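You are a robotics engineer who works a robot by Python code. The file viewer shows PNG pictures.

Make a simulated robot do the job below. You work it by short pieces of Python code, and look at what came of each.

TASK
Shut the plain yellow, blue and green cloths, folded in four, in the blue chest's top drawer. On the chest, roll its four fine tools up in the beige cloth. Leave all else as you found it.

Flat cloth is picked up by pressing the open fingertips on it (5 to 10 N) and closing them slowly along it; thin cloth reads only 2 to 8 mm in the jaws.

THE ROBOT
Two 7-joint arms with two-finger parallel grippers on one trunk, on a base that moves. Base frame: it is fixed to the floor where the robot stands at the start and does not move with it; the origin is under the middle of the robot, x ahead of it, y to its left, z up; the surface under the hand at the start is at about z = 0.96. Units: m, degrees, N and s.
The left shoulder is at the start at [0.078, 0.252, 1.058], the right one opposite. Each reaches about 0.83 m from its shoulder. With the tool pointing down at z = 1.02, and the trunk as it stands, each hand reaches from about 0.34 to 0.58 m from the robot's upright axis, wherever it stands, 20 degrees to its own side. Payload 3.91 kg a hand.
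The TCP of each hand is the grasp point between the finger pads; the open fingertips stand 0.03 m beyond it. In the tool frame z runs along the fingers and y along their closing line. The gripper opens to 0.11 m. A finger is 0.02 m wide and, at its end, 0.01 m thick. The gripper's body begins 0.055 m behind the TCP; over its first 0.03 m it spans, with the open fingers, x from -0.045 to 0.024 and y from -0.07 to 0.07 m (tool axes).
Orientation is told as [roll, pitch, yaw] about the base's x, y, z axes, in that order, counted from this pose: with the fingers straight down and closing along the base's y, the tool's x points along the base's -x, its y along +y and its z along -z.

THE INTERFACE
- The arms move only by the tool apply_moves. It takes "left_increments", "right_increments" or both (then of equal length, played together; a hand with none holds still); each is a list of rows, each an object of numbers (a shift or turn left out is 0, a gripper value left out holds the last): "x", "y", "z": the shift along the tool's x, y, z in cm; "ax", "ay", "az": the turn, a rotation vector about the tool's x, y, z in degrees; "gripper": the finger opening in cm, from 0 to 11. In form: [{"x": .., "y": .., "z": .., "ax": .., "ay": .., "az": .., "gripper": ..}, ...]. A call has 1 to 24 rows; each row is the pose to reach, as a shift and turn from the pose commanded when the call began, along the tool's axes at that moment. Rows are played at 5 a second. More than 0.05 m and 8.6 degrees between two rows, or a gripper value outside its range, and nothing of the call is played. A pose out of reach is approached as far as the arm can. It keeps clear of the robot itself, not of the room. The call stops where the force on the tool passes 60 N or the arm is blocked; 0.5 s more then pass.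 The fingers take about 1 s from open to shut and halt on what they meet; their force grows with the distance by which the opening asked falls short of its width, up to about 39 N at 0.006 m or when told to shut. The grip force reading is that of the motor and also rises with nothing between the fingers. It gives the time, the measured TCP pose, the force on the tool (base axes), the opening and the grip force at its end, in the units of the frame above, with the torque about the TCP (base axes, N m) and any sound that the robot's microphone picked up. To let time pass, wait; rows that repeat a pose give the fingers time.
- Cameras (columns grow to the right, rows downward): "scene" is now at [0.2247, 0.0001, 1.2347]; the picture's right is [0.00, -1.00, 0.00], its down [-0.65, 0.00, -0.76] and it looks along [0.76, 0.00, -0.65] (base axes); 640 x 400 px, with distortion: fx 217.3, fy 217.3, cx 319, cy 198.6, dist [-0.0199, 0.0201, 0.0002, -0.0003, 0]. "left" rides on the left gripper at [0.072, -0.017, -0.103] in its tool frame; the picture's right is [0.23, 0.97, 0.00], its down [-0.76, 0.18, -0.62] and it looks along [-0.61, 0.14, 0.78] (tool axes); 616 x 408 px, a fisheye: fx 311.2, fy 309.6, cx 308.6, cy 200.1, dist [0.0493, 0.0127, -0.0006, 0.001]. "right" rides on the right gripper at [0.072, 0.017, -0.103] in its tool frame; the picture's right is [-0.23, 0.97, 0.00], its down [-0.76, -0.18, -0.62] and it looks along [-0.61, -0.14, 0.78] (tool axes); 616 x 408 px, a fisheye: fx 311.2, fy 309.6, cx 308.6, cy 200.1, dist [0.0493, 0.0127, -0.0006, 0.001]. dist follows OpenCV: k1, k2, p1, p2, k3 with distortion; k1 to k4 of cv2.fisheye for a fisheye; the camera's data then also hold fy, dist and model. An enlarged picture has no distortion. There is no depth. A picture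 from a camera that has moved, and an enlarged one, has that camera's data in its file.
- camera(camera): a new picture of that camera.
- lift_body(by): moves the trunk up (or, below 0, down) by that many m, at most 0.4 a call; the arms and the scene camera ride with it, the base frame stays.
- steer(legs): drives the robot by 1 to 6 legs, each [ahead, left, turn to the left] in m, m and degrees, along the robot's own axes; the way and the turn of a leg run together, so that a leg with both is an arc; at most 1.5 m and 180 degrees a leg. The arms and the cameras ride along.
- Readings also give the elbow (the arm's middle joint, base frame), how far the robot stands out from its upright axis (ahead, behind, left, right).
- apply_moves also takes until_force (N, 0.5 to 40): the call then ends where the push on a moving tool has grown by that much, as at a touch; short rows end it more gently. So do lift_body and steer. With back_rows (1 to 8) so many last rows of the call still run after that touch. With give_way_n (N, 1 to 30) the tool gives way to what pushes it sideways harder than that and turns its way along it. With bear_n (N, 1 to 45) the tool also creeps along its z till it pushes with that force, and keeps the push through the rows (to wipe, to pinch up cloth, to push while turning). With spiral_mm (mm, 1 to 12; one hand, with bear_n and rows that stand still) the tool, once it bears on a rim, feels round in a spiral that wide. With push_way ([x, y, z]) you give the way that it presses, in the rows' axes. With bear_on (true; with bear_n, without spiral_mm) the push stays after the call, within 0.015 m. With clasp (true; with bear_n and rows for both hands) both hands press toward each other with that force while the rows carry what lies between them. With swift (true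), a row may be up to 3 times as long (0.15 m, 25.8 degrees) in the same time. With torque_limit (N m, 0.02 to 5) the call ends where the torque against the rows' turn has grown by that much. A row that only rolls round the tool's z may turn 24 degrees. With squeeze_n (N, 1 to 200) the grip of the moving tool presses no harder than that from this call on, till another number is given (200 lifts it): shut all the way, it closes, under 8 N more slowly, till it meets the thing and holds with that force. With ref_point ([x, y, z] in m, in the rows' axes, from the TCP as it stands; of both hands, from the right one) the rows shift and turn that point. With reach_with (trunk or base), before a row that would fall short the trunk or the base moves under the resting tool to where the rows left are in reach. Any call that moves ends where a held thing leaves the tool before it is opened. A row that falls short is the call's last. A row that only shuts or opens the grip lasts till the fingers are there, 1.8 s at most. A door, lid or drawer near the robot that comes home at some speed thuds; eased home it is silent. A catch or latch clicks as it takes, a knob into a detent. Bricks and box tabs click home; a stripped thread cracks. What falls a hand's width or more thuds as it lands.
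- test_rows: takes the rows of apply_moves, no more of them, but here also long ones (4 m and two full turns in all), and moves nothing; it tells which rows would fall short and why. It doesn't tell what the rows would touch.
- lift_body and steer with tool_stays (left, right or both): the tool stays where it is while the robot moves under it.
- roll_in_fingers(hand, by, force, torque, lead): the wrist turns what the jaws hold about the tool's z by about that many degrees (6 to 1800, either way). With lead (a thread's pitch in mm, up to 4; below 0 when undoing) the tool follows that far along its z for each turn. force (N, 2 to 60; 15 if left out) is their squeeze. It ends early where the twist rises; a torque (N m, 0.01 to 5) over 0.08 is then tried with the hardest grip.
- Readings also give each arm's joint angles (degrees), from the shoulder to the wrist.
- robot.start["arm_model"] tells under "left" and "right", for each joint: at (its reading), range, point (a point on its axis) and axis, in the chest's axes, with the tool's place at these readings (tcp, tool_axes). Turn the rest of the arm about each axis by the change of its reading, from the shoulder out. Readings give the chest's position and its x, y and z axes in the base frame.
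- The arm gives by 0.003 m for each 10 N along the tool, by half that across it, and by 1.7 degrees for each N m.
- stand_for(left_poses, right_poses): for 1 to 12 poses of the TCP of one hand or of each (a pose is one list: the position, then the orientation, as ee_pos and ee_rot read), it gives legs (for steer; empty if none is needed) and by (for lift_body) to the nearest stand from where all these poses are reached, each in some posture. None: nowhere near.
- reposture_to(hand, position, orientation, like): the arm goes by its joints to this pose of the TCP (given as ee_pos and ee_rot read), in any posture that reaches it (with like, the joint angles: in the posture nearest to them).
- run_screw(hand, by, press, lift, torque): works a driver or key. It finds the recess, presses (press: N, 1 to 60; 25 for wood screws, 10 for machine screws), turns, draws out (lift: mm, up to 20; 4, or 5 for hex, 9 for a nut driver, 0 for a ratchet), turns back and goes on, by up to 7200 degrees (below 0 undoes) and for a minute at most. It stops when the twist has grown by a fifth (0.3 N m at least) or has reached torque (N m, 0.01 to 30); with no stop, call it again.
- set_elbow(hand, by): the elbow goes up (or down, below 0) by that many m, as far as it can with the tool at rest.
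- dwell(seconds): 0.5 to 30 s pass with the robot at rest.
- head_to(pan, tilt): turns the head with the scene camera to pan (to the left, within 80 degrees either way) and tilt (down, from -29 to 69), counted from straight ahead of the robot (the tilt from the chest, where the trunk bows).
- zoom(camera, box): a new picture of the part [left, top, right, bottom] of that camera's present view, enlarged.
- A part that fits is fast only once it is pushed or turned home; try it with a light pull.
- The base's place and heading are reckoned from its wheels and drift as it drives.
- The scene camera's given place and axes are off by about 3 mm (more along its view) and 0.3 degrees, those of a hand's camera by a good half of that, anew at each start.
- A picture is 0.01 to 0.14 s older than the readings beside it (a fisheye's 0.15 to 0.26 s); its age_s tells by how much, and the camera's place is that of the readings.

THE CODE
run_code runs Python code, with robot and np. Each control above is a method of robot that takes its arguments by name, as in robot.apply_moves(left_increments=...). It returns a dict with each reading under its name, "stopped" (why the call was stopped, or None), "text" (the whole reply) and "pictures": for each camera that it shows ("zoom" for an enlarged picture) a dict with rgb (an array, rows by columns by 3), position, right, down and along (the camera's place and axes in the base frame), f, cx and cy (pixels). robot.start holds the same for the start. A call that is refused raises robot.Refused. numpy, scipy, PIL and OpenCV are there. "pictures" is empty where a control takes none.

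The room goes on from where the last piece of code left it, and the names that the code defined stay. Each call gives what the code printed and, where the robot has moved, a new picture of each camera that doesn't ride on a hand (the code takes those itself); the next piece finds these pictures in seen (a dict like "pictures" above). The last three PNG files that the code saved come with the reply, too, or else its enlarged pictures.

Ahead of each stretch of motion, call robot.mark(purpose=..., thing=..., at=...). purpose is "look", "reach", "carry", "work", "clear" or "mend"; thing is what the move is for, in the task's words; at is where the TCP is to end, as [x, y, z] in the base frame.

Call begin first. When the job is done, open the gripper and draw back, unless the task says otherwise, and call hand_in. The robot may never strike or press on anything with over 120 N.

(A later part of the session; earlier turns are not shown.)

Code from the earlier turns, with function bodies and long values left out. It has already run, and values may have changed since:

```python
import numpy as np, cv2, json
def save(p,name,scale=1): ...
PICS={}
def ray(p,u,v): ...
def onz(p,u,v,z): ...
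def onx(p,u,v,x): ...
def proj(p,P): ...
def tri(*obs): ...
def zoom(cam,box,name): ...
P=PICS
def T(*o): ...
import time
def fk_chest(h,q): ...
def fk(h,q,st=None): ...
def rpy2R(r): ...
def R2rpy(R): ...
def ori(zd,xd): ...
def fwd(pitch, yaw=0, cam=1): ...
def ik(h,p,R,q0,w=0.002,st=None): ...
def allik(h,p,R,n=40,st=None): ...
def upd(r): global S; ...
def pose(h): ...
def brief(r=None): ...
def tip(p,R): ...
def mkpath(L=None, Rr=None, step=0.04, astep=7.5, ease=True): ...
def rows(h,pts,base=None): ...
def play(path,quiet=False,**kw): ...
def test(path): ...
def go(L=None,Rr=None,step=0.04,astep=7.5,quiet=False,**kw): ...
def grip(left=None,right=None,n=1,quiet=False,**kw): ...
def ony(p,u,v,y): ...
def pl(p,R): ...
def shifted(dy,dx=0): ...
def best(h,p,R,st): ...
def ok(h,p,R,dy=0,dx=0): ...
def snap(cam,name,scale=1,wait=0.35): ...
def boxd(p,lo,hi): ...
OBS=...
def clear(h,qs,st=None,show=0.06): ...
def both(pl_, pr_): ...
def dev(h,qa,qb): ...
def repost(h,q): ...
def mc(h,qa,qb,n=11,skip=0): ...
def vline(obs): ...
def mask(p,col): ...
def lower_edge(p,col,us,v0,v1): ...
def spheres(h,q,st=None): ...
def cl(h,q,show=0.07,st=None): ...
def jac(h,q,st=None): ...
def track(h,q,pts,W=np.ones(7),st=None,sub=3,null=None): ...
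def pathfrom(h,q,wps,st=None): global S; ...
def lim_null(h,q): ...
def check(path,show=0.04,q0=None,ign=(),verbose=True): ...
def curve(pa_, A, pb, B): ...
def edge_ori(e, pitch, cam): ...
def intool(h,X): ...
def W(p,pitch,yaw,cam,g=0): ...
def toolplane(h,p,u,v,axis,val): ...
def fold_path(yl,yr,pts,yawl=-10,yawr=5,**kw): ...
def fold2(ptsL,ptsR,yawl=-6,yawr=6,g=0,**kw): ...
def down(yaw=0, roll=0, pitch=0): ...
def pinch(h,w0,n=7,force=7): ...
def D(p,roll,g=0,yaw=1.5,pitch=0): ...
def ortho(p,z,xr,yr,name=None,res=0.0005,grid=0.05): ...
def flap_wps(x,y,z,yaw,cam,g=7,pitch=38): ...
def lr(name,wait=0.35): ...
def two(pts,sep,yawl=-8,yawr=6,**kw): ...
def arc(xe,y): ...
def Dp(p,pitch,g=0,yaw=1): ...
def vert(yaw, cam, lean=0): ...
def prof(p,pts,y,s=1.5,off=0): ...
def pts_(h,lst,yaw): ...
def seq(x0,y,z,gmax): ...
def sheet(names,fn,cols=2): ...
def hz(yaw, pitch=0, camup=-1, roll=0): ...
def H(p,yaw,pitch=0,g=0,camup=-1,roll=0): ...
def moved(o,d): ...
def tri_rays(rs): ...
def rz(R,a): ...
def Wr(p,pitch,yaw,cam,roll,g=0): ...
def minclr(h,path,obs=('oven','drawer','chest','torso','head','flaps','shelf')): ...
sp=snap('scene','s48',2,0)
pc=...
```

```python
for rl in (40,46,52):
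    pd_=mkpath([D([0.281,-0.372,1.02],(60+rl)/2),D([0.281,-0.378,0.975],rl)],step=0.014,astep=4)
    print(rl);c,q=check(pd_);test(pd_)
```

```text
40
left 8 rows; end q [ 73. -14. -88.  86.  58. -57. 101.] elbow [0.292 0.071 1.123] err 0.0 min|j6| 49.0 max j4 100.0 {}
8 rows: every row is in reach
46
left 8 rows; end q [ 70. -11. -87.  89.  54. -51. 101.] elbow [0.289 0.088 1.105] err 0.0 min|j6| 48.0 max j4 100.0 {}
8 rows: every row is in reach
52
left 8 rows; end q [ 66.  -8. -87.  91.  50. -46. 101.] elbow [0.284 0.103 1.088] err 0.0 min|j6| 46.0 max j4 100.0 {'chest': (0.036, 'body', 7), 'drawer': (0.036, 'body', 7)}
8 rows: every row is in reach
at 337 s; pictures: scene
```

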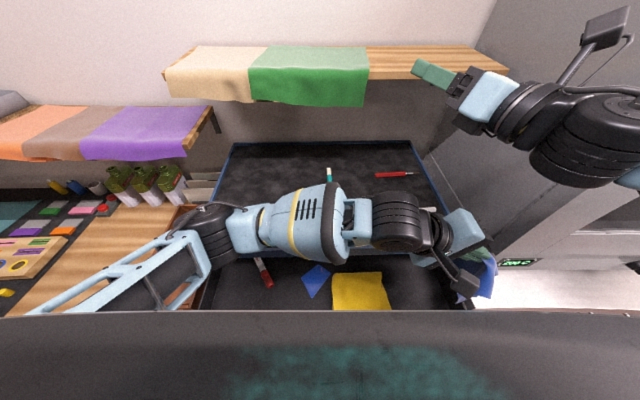

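```python
pd_=mkpath([D([0.281,-0.360,1.048],52),D([0.281,-0.360,1.012],45),D([0.281,-0.368,0.984],40)],step=0.012,astep=4)
c,q=check(pd_)
play(pd_)
snap('left','l50b',1.5,0.6);zoom('scene',[380,220,520,320],'zs');zoom('left',[300,0,520,250],'zl')
```

```text
left 9 rows; end q [ 73. -12. -87.  89.  58. -58. 102.] elbow [0.297 0.08  1.125] err 0.0 min|j6| 49.0 max j4 101.0 {}
t 339.2 stopped: None base [0.0012, -0.0698, -0.0] chest [-0.0131, -0.071, 1.2594] out [0.5, 0.28, 0.32, 0.62]
  L [ 0.2806 -0.3484  1.0068] tip [ 0.2811 -0.3677  0.9839] z [ 0.02 -0.64 -0.76] x [-1.   -0.03  0.  ] w 0.0025 gf 39.1 F [-0.1, -1.2, 0.0]
     q [73.1, -12.3, -86.8, 88.7, 57.6, -58.0, 102.0] elb [0.2959, 0.081, 1.124]
  R [ 0.454  -0.264   1.3188] tip [ 0.4805 -0.25    1.3198] z [0.88 0.47 0.03] x [ 0.13 -0.31  0.94] w 0.0698 gf 0.0 F [0.0, -1.9, -2.9]
     q [122.9, 69.5, -105.1, 138.0, 7.9, -39.5, -66.7] elb [0.14, -0.625, 1.3101]
  ! left joints allow a turn about the tool's z of: [170.0, -70.0]
  ! stops so far: 1
at 340 s; pictures: scene, l50b.png, zs.png, zl.png
```

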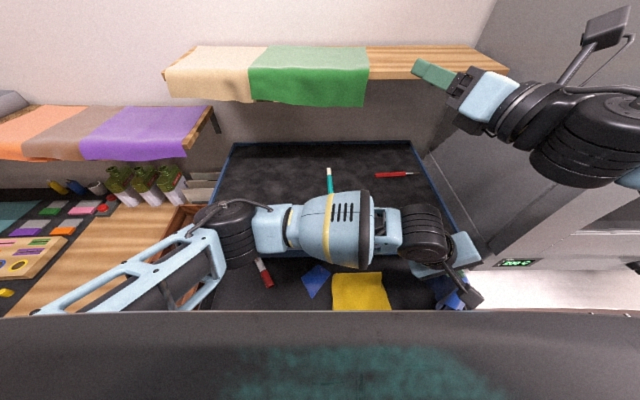

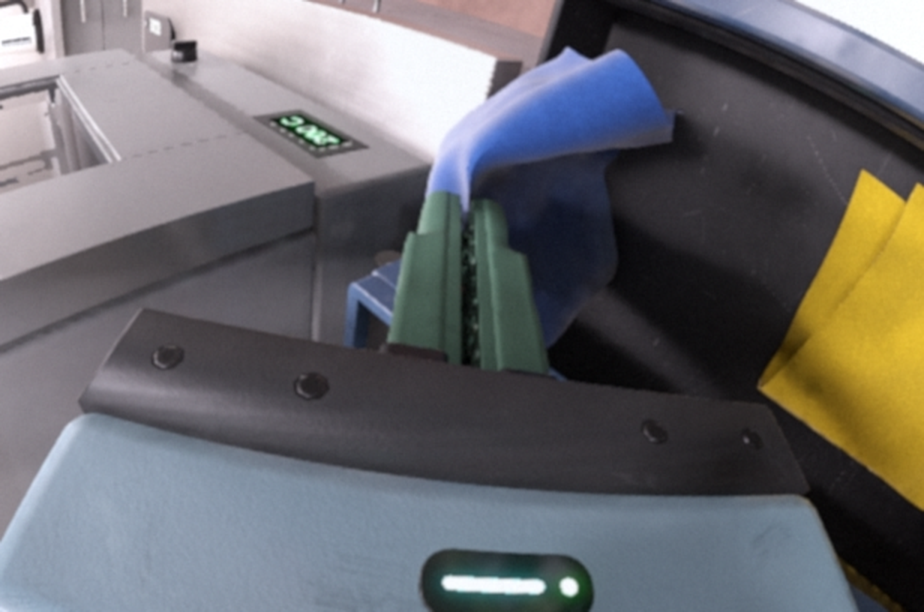

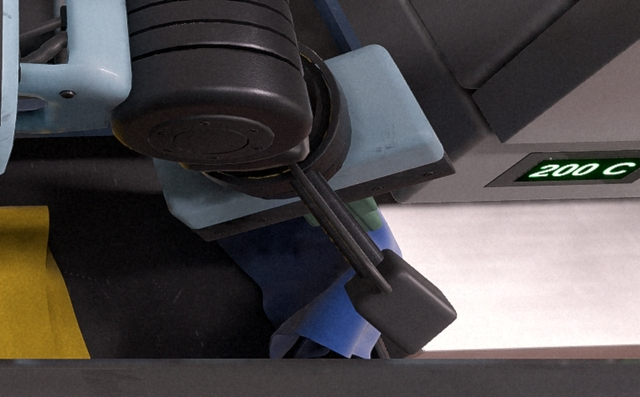

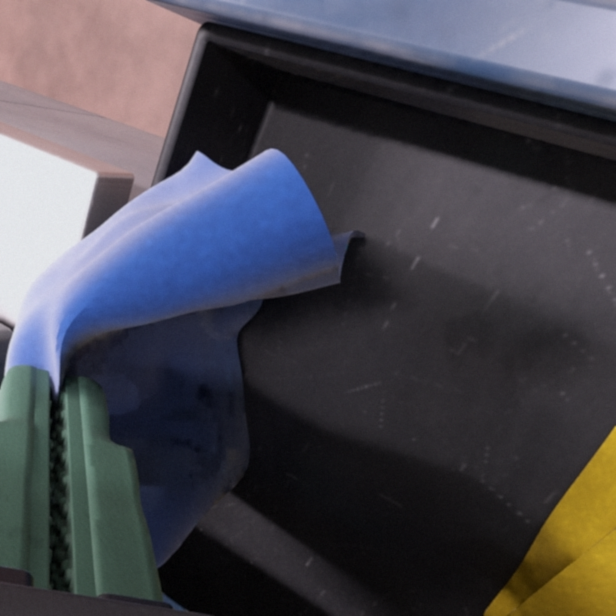

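```python
pd_=mkpath([D([0.281,-0.340,0.974],42),D([0.281,-0.303,0.957],45),D([0.281,-0.268,0.925],47),D([0.281,-0.246,0.892],47)],step=[0.024,0.03,0.024,0.016],astep=4,ease=False)
c,q=check(pd_,ign=('drawer',))
robot.mark(purpose='carry',thing='blue cloth',at=list(pd_['left'][-1][0]))
play(pd_)
snap('left','l51b',1.5,0.5);zoom('scene',[360,240,500,320],'zs')
```

```text
left 8 rows; end q [ 62.  12. -93. 105.  48. -43.  98.] elbow [0.274 0.223 1.061] err 0.0 min|j6| 43.0 max j4 106.0 {'chest': (0.025, 'body', 7)}
t 342.5 stopped: None base [0.0012, -0.0698, -0.0] chest [-0.0133, -0.071, 1.2596] out [0.5, 0.28, 0.35, 0.62]
  L [ 0.2794 -0.224   0.9129] tip [ 0.28   -0.2459  0.8924] z [ 0.02 -0.73 -0.68] x [-1.   -0.03  0.  ] w 0.0025 gf 38.9 F [-0.2, -1.6, 0.3]
     q [62.1, 12.2, -92.7, 105.6, 47.3, -43.4, 98.7] elb [0.2739, 0.2221, 1.0619]
  R [ 0.454  -0.2641  1.3189] tip [ 0.4805 -0.2501  1.3199] z [0.88 0.47 0.03] x [ 0.13 -0.31  0.94] w 0.0698 gf 0.0 F [0.1, -1.5, -3.1]
     q [122.8, 69.5, -105.1, 137.9, 7.9, -39.5, -66.6] elb [0.14, -0.625, 1.3101]
  ! left joints allow a turn about the tool's z of: [250.0, -110.0]
  ! stops so far: 1
at 342 s; pictures: scene, l51b.png, zs.png
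```

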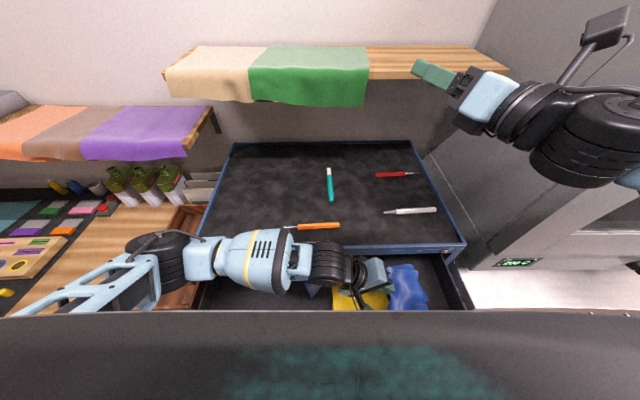

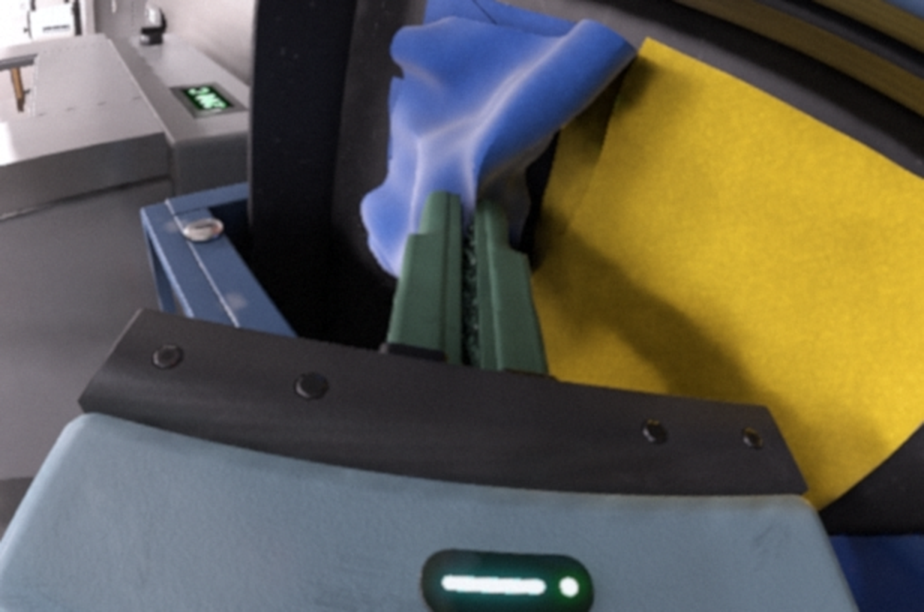

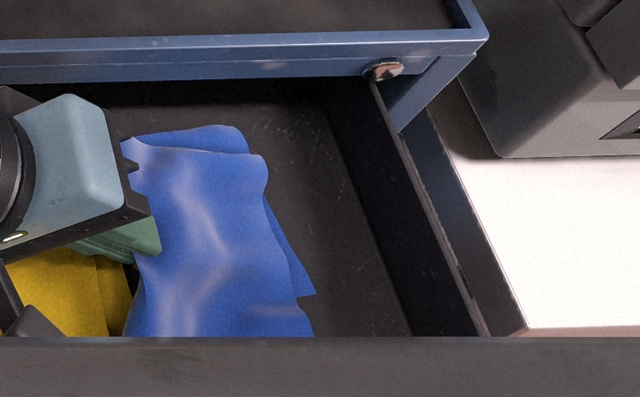

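```python
for u,v,z in [(315,294,0.853),(268,168,0.865),(240,130,0.858),(312,332,0.858),(135,135,0.87)]: print(u,v,onz(P['zs'],u,v,z).round(3))
zoom('scene',[380,255,440,312],'zs2');zoom('left',[220,0,440,200],'zl')
```

```text
315 294 [ 0.27  -0.351  0.853]
268 168 [ 0.337 -0.342  0.865]
240 130 [ 0.364 -0.335  0.858]
312 332 [ 0.249 -0.341  0.858]
135 135 [ 0.356 -0.265  0.87 ]
at 342 s; pictures: zs2.png, zl.png
```

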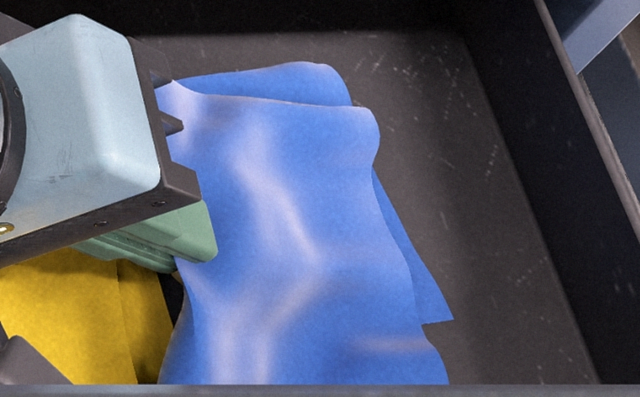

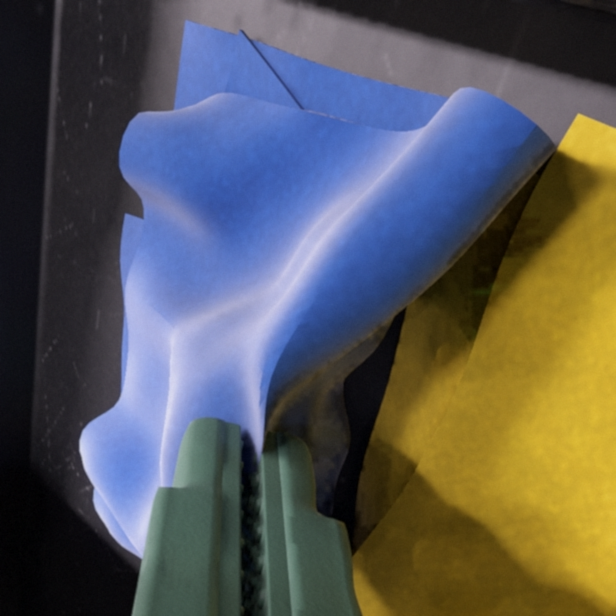

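```python
pd_=mkpath([D([0.281,-0.228,0.886],46),D([0.281,-0.219,0.878],45)],step=0.009,astep=4)
c,q=check(pd_,ign=('drawer',))
play(pd_)
snap('left','l52b',1.5,0.5);zoom('scene',[360,250,440,312],'zs');zoom('left',[220,0,460,220],'zl')
```

```text
left 5 rows; end q [ 62.  16. -94. 107.  48. -43.  97.] elbow [0.271 0.244 1.063] err 0.0 min|j6| 43.0 max j4 107.0 {'chest': (0.025, 'body', 1)}
t 343.9 stopped: None base [0.0012, -0.0698, -0.0] chest [-0.0133, -0.071, 1.2596] out [0.5, 0.28, 0.37, 0.62]
  L [ 0.2808 -0.1982  0.8991] tip [ 0.2812 -0.2195  0.878 ] z [ 0.01 -0.71 -0.7 ] x [-1.   -0.02  0.  ] w 0.0025 gf 38.8 F [-0.1, -1.6, 0.3]
     q [62.6, 15.9, -94.5, 107.2, 48.2, -42.3, 97.3] elb [0.273, 0.2441, 1.0649]
  R [ 0.4541 -0.2641  1.3188] tip [ 0.4806 -0.2501  1.3198] z [0.88 0.47 0.03] x [ 0.13 -0.31  0.94] w 0.0698 gf 0.1 F [0.1, -1.6, -3.1]
     q [122.8, 69.5, -105.1, 137.9, 7.8, -39.5, -66.6] elb [0.14, -0.625, 1.3101]
  ! left joints allow a turn about the tool's z of: [360.0, -110.0]
  ! stops so far: 1
at 344 s; pictures: scene, l52b.png, zs.png, zl.png
```

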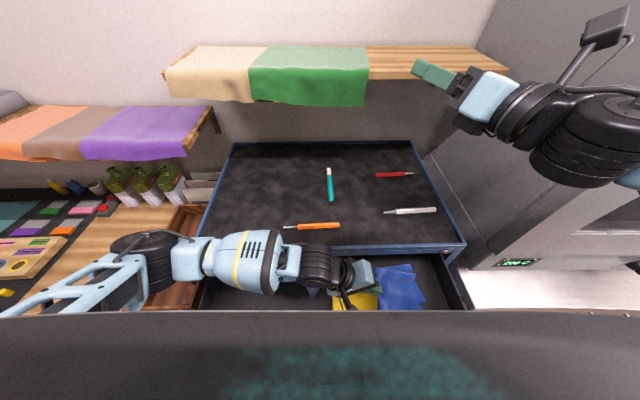

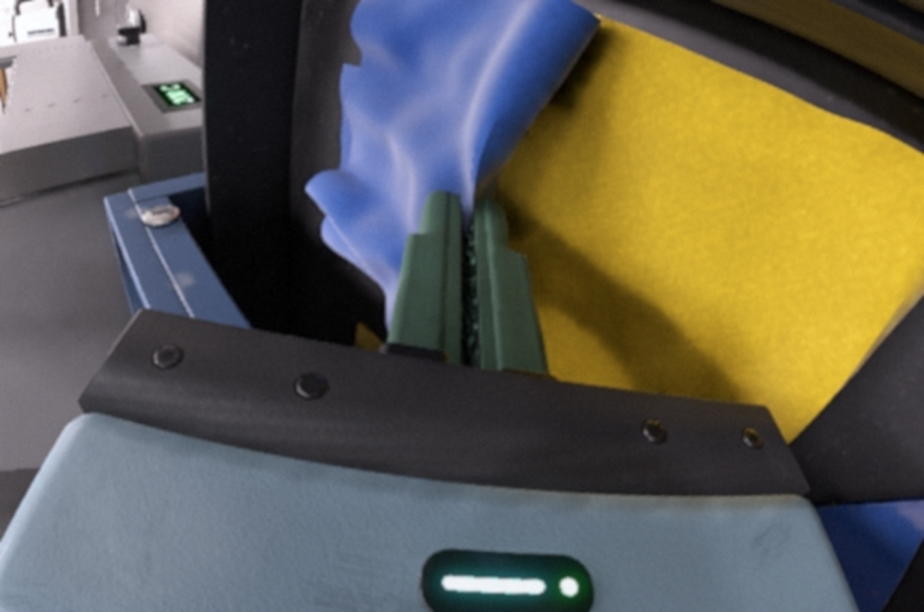

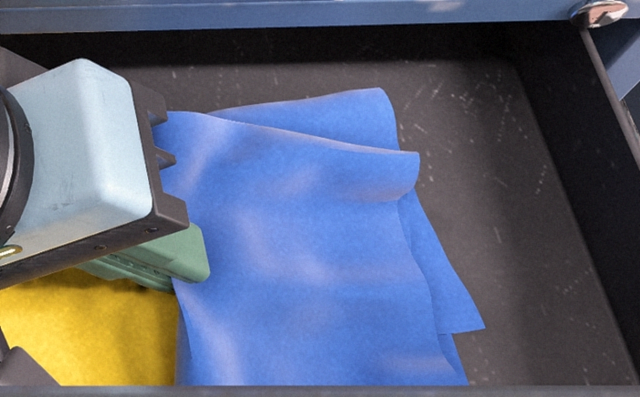

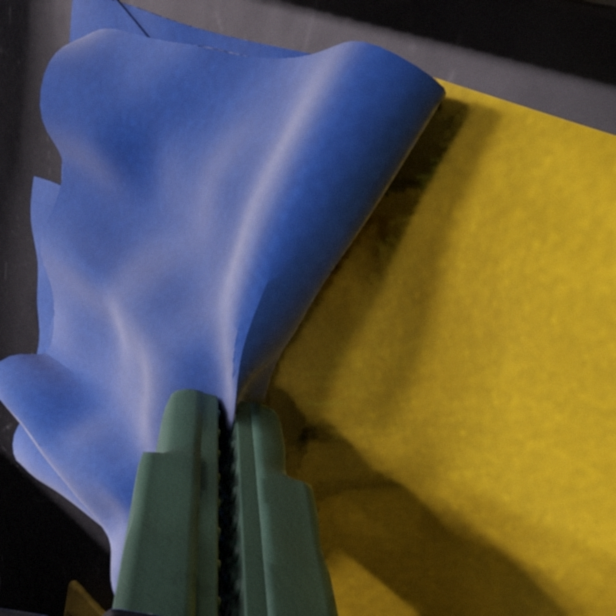

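```python
pu=mkpath([D([0.281,-0.245,0.915],42),D([0.281,-0.285,0.965],34),D([0.281,-0.28,1.015],24),D([0.285,-0.20,1.04],12),D([0.29,-0.13,1.04],2)],step=0.018,astep=4)
c,q=check(pu,ign=('drawer',));test(pu)
```

```text
left 19 rows; end q [ 92.   5. -84. 110.  86. -95. 106.] elbow [0.339 0.18  1.224] err 0.0 min|j6| 44.0 max j4 110.0 {'chest': (0.025, 'body', 0)}
19 rows: every row is in reach
at 344 s; pictures: scene
```

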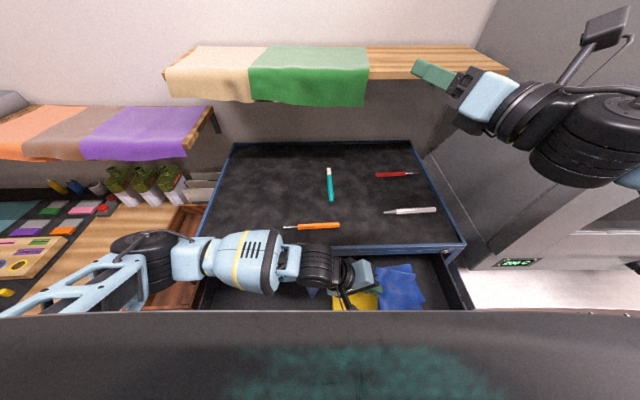

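```python
import inspect
print(OBS)
snap('scene','s0',2)
```

```text
{'oven': ([0.345, -1.2, 0.75], [0.9, -0.505, 1.66]), 'shelf': ([0.595, -0.48, 1.26], [0.85, 0.27, 1.29]), 'flaps': ([0.58, -0.47, 1.215], [0.61, 0.26, 1.29]), 'chest': ([0.35, -0.435, 0], [0.82, 0.25, 0.97]), 'drawer': ([0.128, -0.41, 0.84], [0.36, 0.22, 0.935]), 'counter': ([0.26, -2, 0], [0.9, -0.49, 0.8]), 'bench': ([0.25, 0.26, 0], [0.9, 1.5, 0.78]), 'shelfL': ([np.float64(0.5780371667867779), np.float64(0.27902718655334957), np.float64(1.0356307771970048)], [0.85, 1.2, np.float64(1.1106307771970048)]), 'torso': ([-0.15, -0.24, 0.9], [0.12, 0.1, 1.34]), 'head': ([-0.08, -0.16, 1.35], [0.13, 0.02, 1.55])}
at 344 s; pictures: s0.png
```

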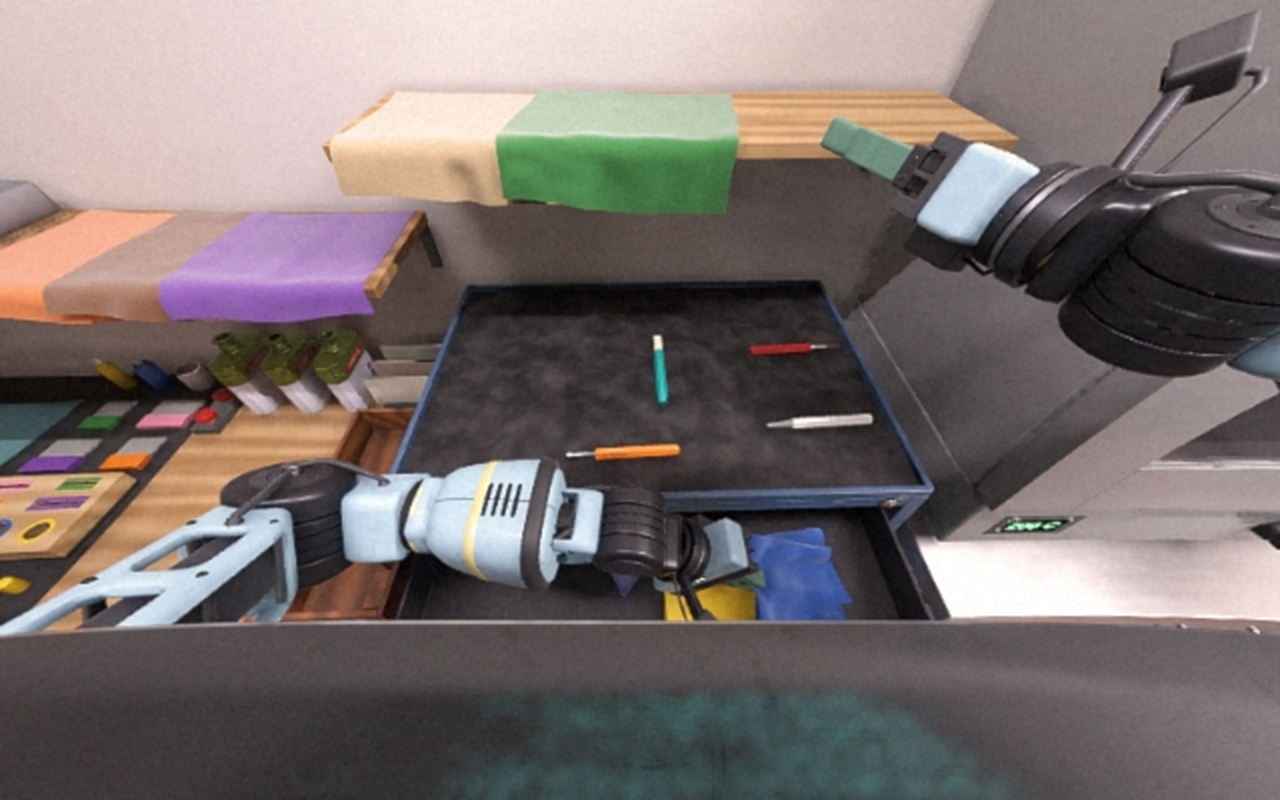

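```python
snap('left','l0',2)
zoom('scene',[340,240,460,320],'z0')
```

```text
at 344 s; pictures: l0.png, z0.png
```

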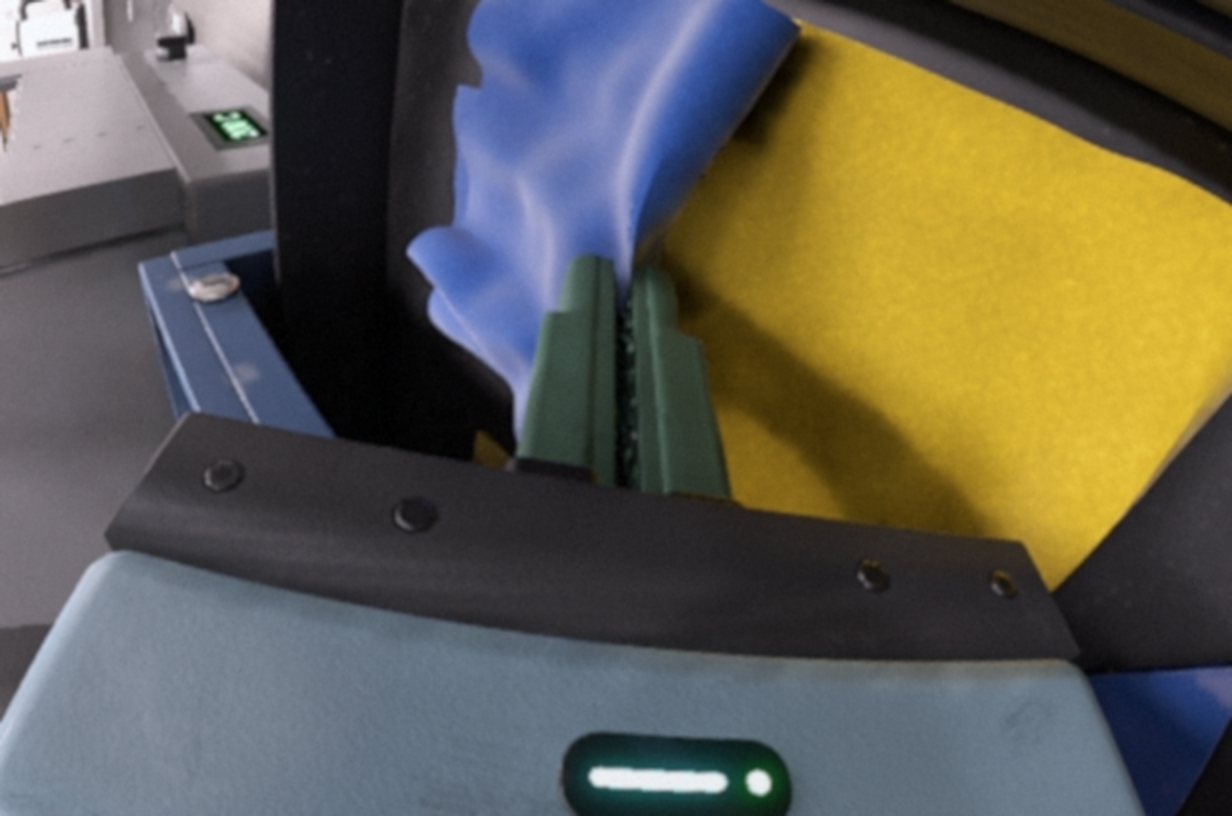

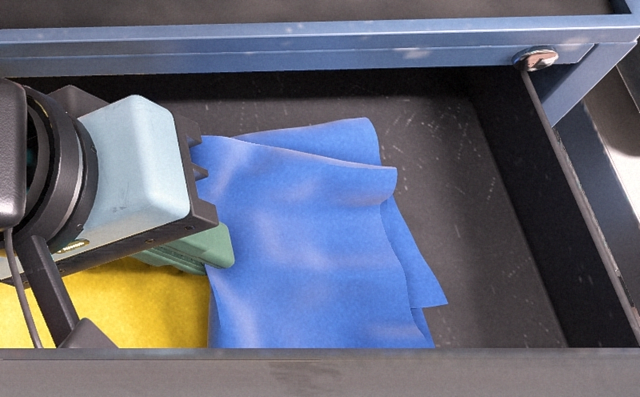

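```python
pu=mkpath([D([0.281,-0.245,0.915],42),D([0.281,-0.285,0.965],34),D([0.281,-0.28,1.015],24),D([0.285,-0.20,1.04],12),D([0.29,-0.13,1.04],2)],step=0.018,astep=4)
check(pu)
robot.mark(purpose='mend',thing='blue cloth',at=[float(v) for v in pu['left'][-1][0]])
play(pu)
lr('a')
snap('scene','s1',2)
```

```text
left 19 rows; end q [ 92.   5. -84. 110.  86. -95. 106.] elbow [0.339 0.18  1.224] err 0.0 min|j6| 44.0 max j4 110.0 {'chest': (0.025, 'body', 0), 'drawer': (-0.036, 'body', 0)}
t 348.1 stopped: None base [0.0012, -0.0698, -0.0] chest [-0.0131, -0.0711, 1.2594] out [0.5, 0.28, 0.32, 0.62]
  L [ 0.2894 -0.1289  1.0695] tip [ 0.2895 -0.1299  1.0395] z [ 0.   -0.03 -1.  ] x [-1.   -0.03 -0.  ] w 0.0022 gf 39.0 F [0.0, -0.2, -0.2]
     q [91.4, 4.9, -83.8, 110.5, 85.1, -95.7, 106.6] elb [0.3387, 0.18, 1.2208]
  R [ 0.4541 -0.2642  1.3187] tip [ 0.4806 -0.2502  1.3197] z [0.88 0.47 0.03] x [ 0.13 -0.31  0.94] w 0.0698 gf 0.0 F [-0.2, -1.6, -2.9]
     q [122.9, 69.5, -105.1, 138.0, 7.9, -39.5, -66.7] elb [0.14, -0.625, 1.3101]
  ! left joints allow a turn about the tool's z of: [270.0, -70.0]
  ! stops so far: 1
at 349 s; pictures: scene, lra.png, s1.png
```

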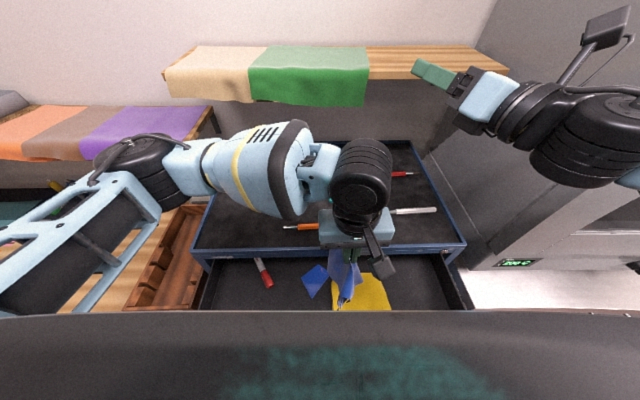

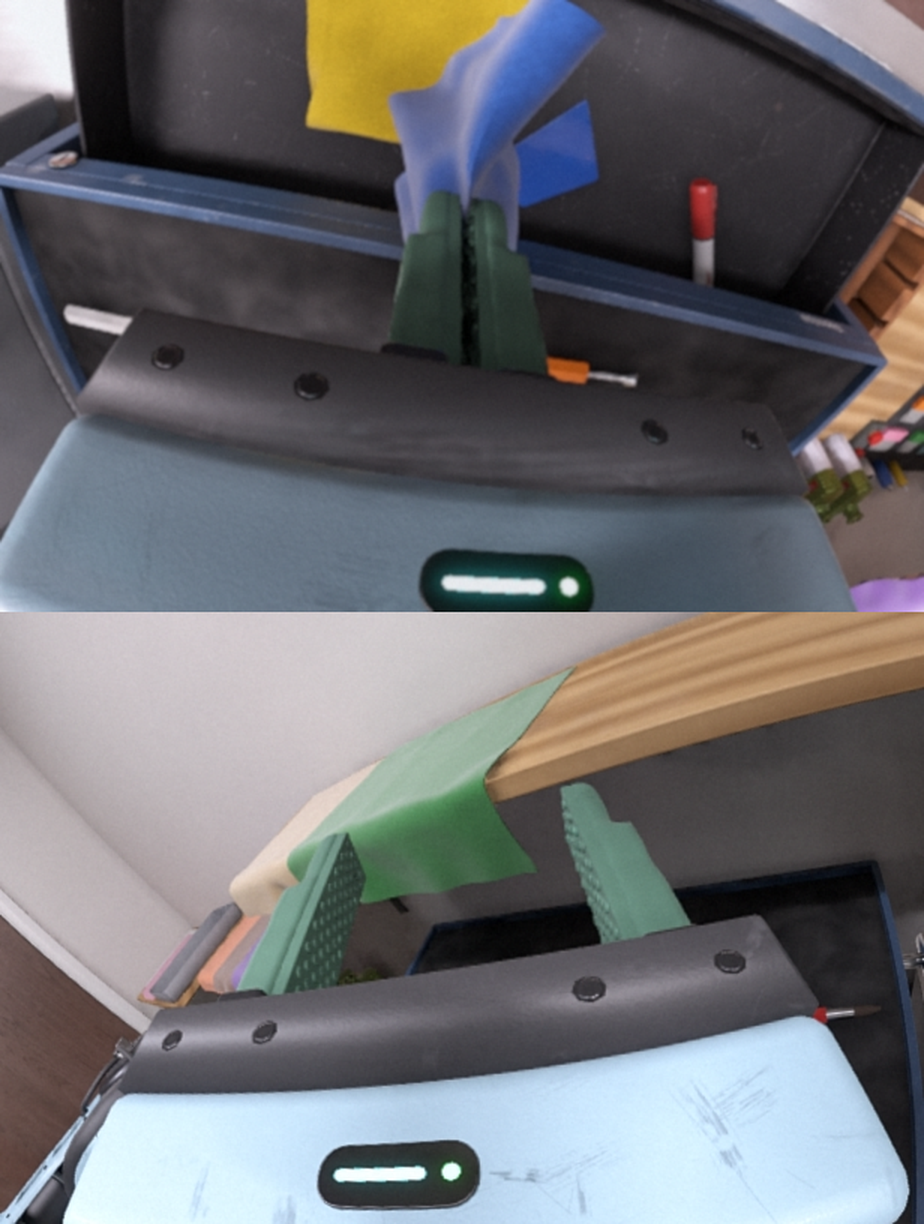

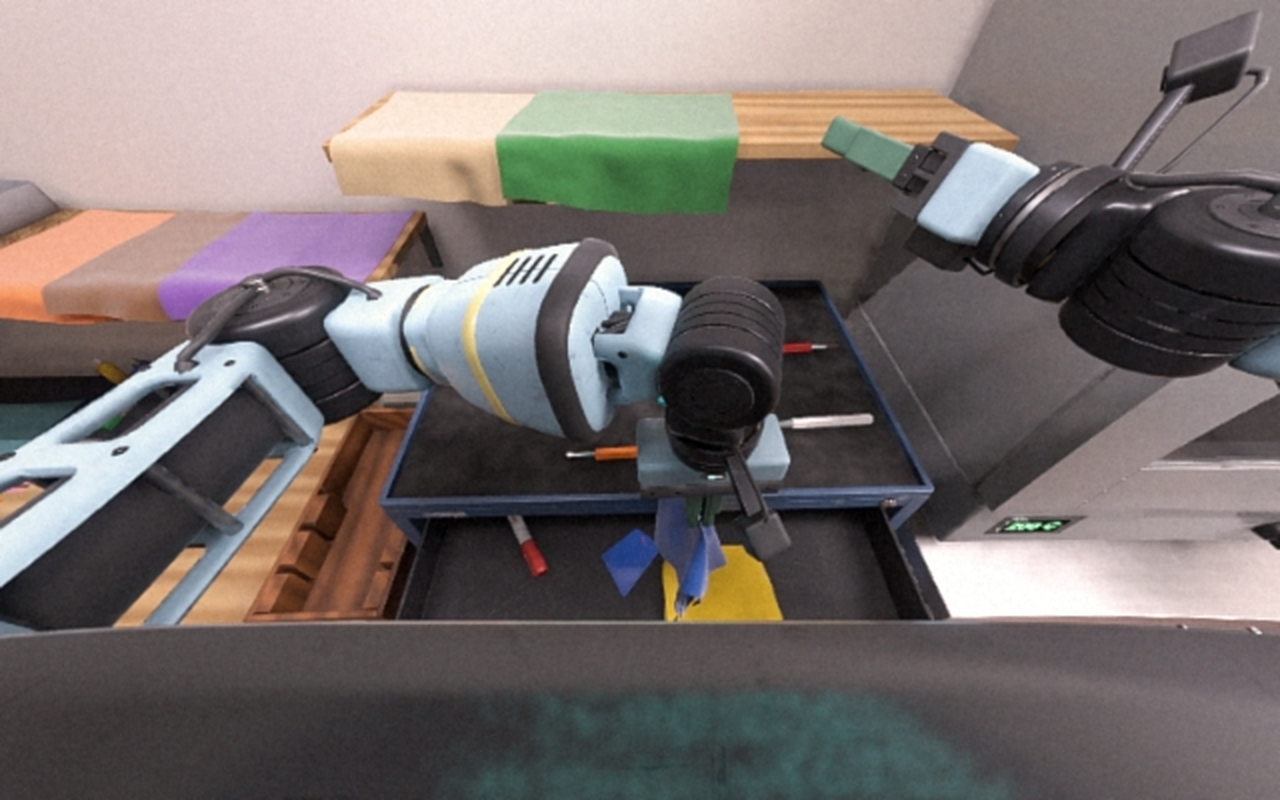

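```python
zoom('scene',[300,235,400,315],'z1')
zoom('left',[230,0,430,180],'z2')
```

```text
at 349 s; pictures: z1.png, z2.png
```

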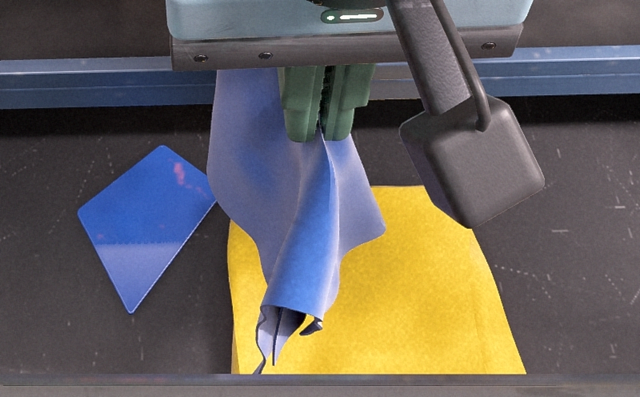

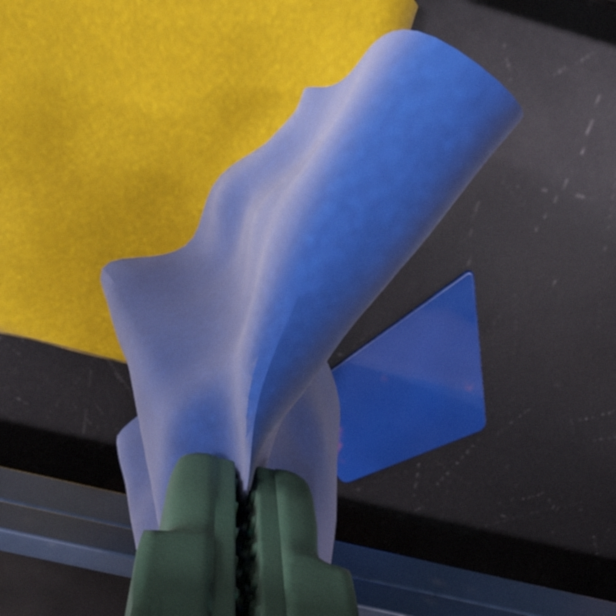

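```python
zoom('scene',[325,280,370,312],'z1')
p=PICS['z1']
for nm,(u,v) in {'crestL':(262,306),'crestR':(322,315)}.items(): pass
```

```text
at 349 s; pictures: z1.png
```

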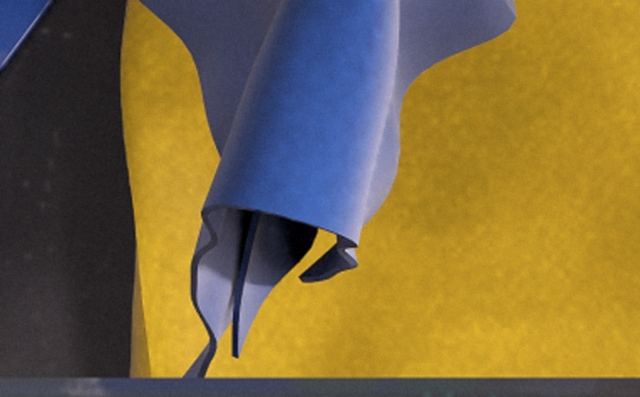

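```python
zoom('scene',[300,235,400,315],'z3')
print('crest near L',T(('z1',203,210,1),('z2',521,110,1)))
print('crest near R',T(('z1',357,245,1),('z2',385,38,1)))
for a in [(357,265),(303,278),(340,243)]:
    print(a,T(('z1',a[0],a[1],1),('z2',305,90,1)))
print('right flare',T(('z3',385,233,1),('z2',103,270,1)))
print('right flare b',T(('z3',385,233,1),('z2',118,435,1)))
print('right mid',T(('z3',340,262,1),('z2',195,245,1)))
print('left far',T(('z3',208,190,1),('z2',335,400,1)))
for nm,(u,v) in {'outerL':(200,378),'innerL':(236,357),'outerR':(303,278)}.items():
    print(nm,[onx(P['z1'],u,v,x).round(3) for x in (0.23,0.24,0.25,0.26)])
```

```text
crest near L (array([ 0.2204, -0.1062,  1.0347]), [0.0024, 0.0024])
crest near R (array([ 0.2168, -0.1278,  1.0335]), [0.0016, 0.0016])
(357, 265) (array([ 0.2278, -0.134 ,  0.9874]), [0.0018, 0.0018])
(303, 278) (array([ 0.2307, -0.1304,  0.9653]), [0.0048, 0.0048])
(340, 243) (array([ 0.2287, -0.1327,  0.9917]), [0.0037, 0.0037])
right flare (array([ 0.2773, -0.1698,  0.958 ]), [0.0015, 0.0015])
right flare b (array([ 0.2231, -0.1407,  1.1329]), [0.0131, 0.0131])
right mid (array([ 0.2679, -0.1496,  0.9482]), [0.0013, 0.0013])
left far (array([ 0.316 , -0.0933,  0.9038]), [0.0047, 0.0047])
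outerL [array([ 0.23 , -0.112,  0.92 ]), array([ 0.24 , -0.115,  0.882]), array([ 0.25 , -0.118,  0.844]), array([ 0.26 , -0.121,  0.806])]
innerL [array([ 0.23 , -0.118,  0.933]), array([ 0.24 , -0.121,  0.896]), array([ 0.25 , -0.124,  0.859]), array([ 0.26 , -0.128,  0.822])]
outerR [array([ 0.23 , -0.125,  0.977]), array([ 0.24 , -0.129,  0.943]), array([ 0.25 , -0.133,  0.909]), array([ 0.26 , -0.137,  0.876])]
at 349 s; pictures: z3.png
```

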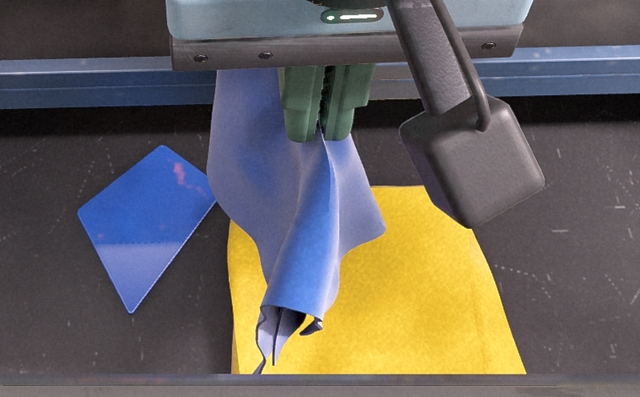

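```python
p1=mkpath([D([0.283,0.045,1.03],0)],step=0.025,astep=4)
check(p1)
robot.mark(purpose='mend',thing='blue cloth',at=[float(v) for v in p1['left'][-1][0]])
play(p1)
time.sleep(0.5)
snap('left','l1',2)
snap('scene','s1',2)
zoom('scene',[225,235,325,315],'z4')
```

```text
left 8 rows; end q [ 89.  36. -83. 134.  87. -96.  99.] elbow [0.291 0.352 1.218] err 0.0 min|j6| 96.0 max j4 134.0 {}
t 351.2 stopped: None base [0.0012, -0.0699, -0.0] chest [-0.0135, -0.0712, 1.2598] out [0.5, 0.28, 0.49, 0.62]
  L [0.2835 0.0445 1.06  ] tip [0.2835 0.0444 1.03  ] z [ 0. -0. -1.] x [-1.   -0.02  0.  ] w 0.0022 gf 38.7 F [0.0, -0.3, -0.3]
     q [89.4, 35.9, -82.8, 133.5, 86.4, -96.1, 98.1] elb [0.2899, 0.3519, 1.2179]
  R [ 0.4542 -0.2644  1.3186] tip [ 0.4807 -0.2504  1.3196] z [0.88 0.47 0.03] x [ 0.13 -0.31  0.94] w 0.0698 gf 0.1 F [0.2, -1.5, -3.1]
     q [122.7, 69.5, -105.1, 137.9, 7.8, -39.5, -66.6] elb [0.14, -0.625, 1.3101]
  ! left joints allow a turn about the tool's z of: [270.0, -70.0]
  ! stops so far: 1
at 353 s; pictures: scene, l1.png, s1.png, z4.png
```

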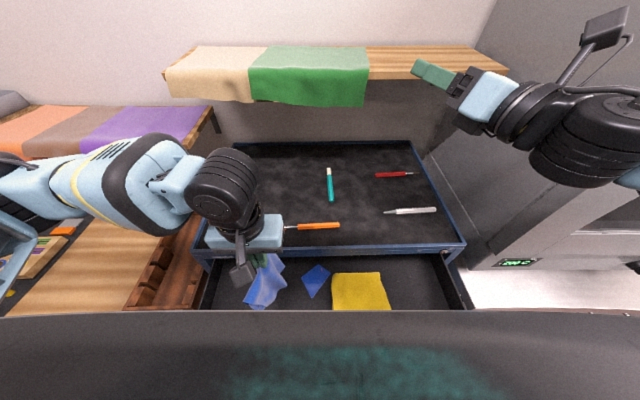

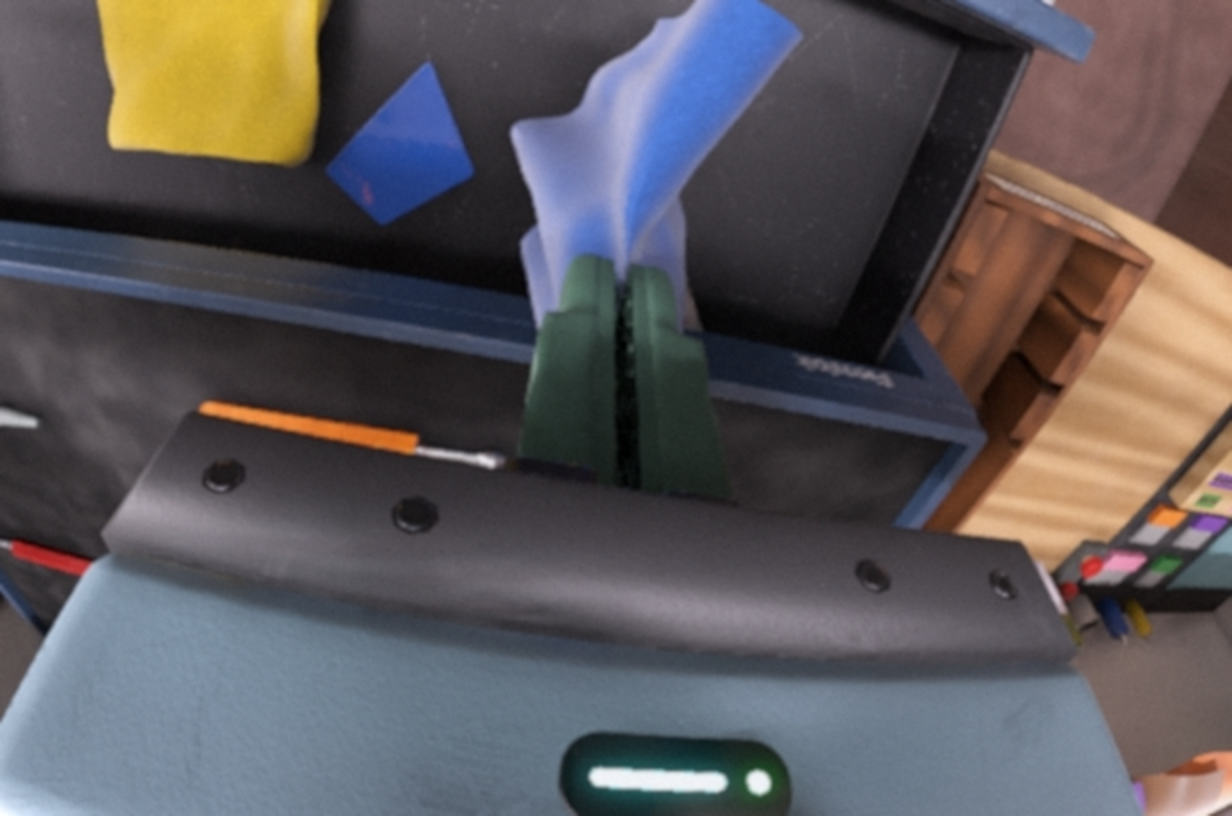

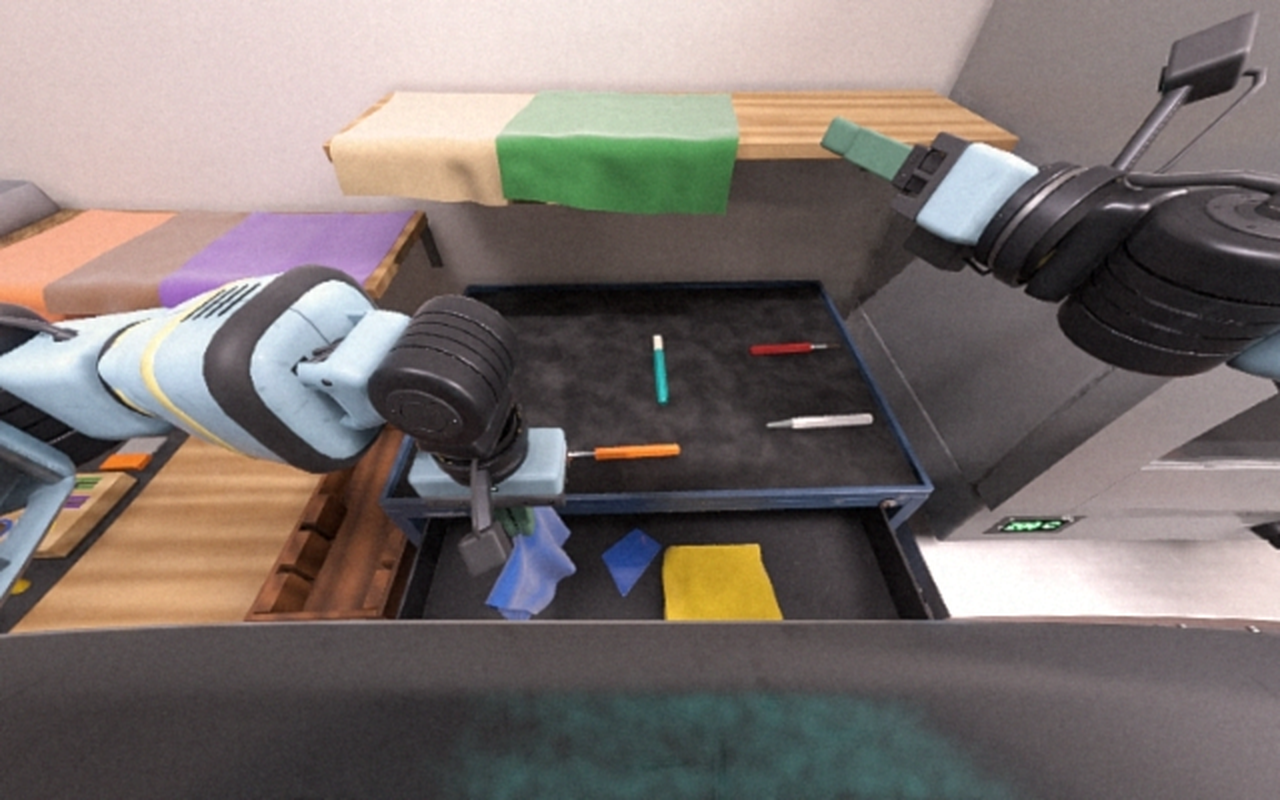

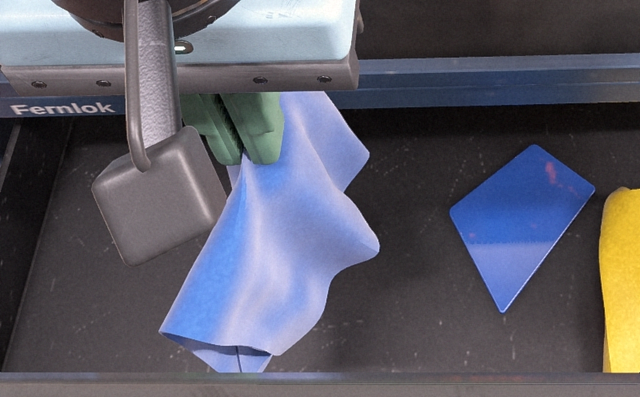

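```python
zoom('scene',[235,282,285,314],'z5')
import copy
def shifted(p,d):
    q=dict(p);q['position']=np.array(p['position'])+np.array(d);return q
d=np.array([0.2835,0.0444,1.03])-np.array([0.2895,-0.1299,1.0395])
P['z3s']=shifted(P['z3'],d);P['z1s']=shifted(P['z1'],d)
print('flare',T(('z4',379,245,1),('z3s',385,233,1)),T(('z4',379,245,1),('l1',513,130,2)))
print('far corner',T(('z4',368,153,1),('l1',521,240,2)))
print('near corner',T(('z4',277,355,1),('l1',660,20,2)),T(('z4',277,355,1),('z1s',357,265,1)))
print('mid',T(('z4',330,278,1),('l1',577,110,2)),T(('z4',322,312,1),('l1',597,72,2)))
```

```text
flare (array([0.2786, 0.003 , 0.9362]), [0.0016, 0.0016]) (array([0.273 , 0.0025, 0.9475]), [0.0031, 0.0031])
far corner (array([0.3215, 0.0131, 0.9345]), [0.0041, 0.0041])
near corner (array([0.2225, 0.0385, 0.9666]), [0.0031, 0.0031]) (array([0.2285, 0.0386, 0.9555]), [0.0011, 0.0011])
mid (array([0.2597, 0.0227, 0.9476]), [0.0018, 0.0018]) (array([0.2462, 0.0256, 0.9441]), [0.0024, 0.0024])
at 353 s; pictures: z5.png
```

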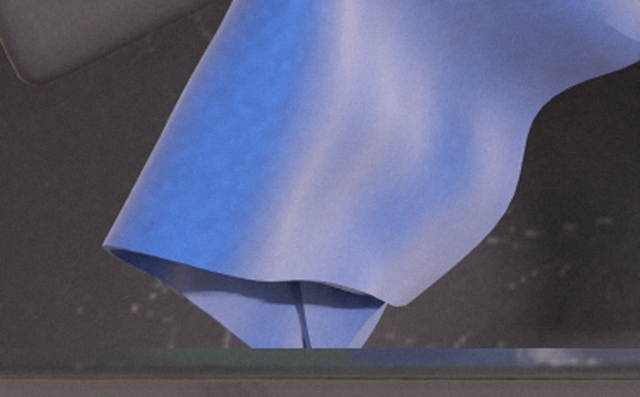

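```python
p1=mkpath([D([0.279,-0.09,1.025],0),D([0.278,-0.138,1.005],2)],step=0.022,astep=4)
check(p1)
robot.mark(purpose='mend',thing='blue cloth',at=[float(v) for v in tip([0.278,0.055,0.878],down(1.5,18))])
play(p1,quiet=True)
p2=mkpath([D([0.278,-0.125,0.984],3),D([0.278,-0.09,0.968],5),D([0.278,-0.045,0.955],8),D([0.278,0.0,0.932],12),D([0.278,0.035,0.903],16),D([0.278,0.055,0.88],18)],step=[0.015,0.025,0.025,0.02,0.016,0.012],astep=4)
check(p2)
play(p2)
time.sleep(0.4)
snap('left','l1',2)
zoom('scene',[235,245,355,320],'z4')
```

```text
left 10 rows; end q [ 88.   4. -87. 111.  81. -93. 108.] elbow [0.335 0.172 1.201] err 0.0 min|j6| 93.0 max j4 132.0 {}
left 15 rows; end q [ 71.  51. -96. 131.  62. -64.  84.] elbow [0.214 0.42  1.149] err 0.0 min|j6| 64.0 max j4 132.0 {'chest': (0.028, 'body', 13), 'drawer': (-0.0, 'body', 14)}
t 359.2 stopped: None base [0.0012, -0.0698, -0.0] chest [-0.0132, -0.0712, 1.2593] out [0.5, 0.28, 0.56, 0.62]
  L [0.2775 0.0643 0.9084] tip [0.2778 0.0552 0.8798] z [ 0.01 -0.3  -0.95] x [-1.   -0.03 -0.  ] w 0.0022 gf 39.1 F [-0.2, -0.7, 0.2]
     q [71.9, 50.5, -96.4, 130.8, 61.3, -63.8, 84.5] elb [0.2159, 0.4189, 1.1499]
  R [ 0.454  -0.2641  1.3188] tip [ 0.4805 -0.2501  1.3198] z [0.88 0.47 0.03] x [ 0.13 -0.31  0.94] w 0.0698 gf 0.1 F [0.0, -1.7, -3.2]
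     q [123.0, 69.5, -105.1, 138.0, 8.0, -39.5, -66.7] elb [0.14, -0.625, 1.3101]
  ! left joints allow a turn about the tool's z of: [280.0, -130.0]
  ! stops so far: 1
at 359 s; pictures: scene, l1.png, z4.png
```

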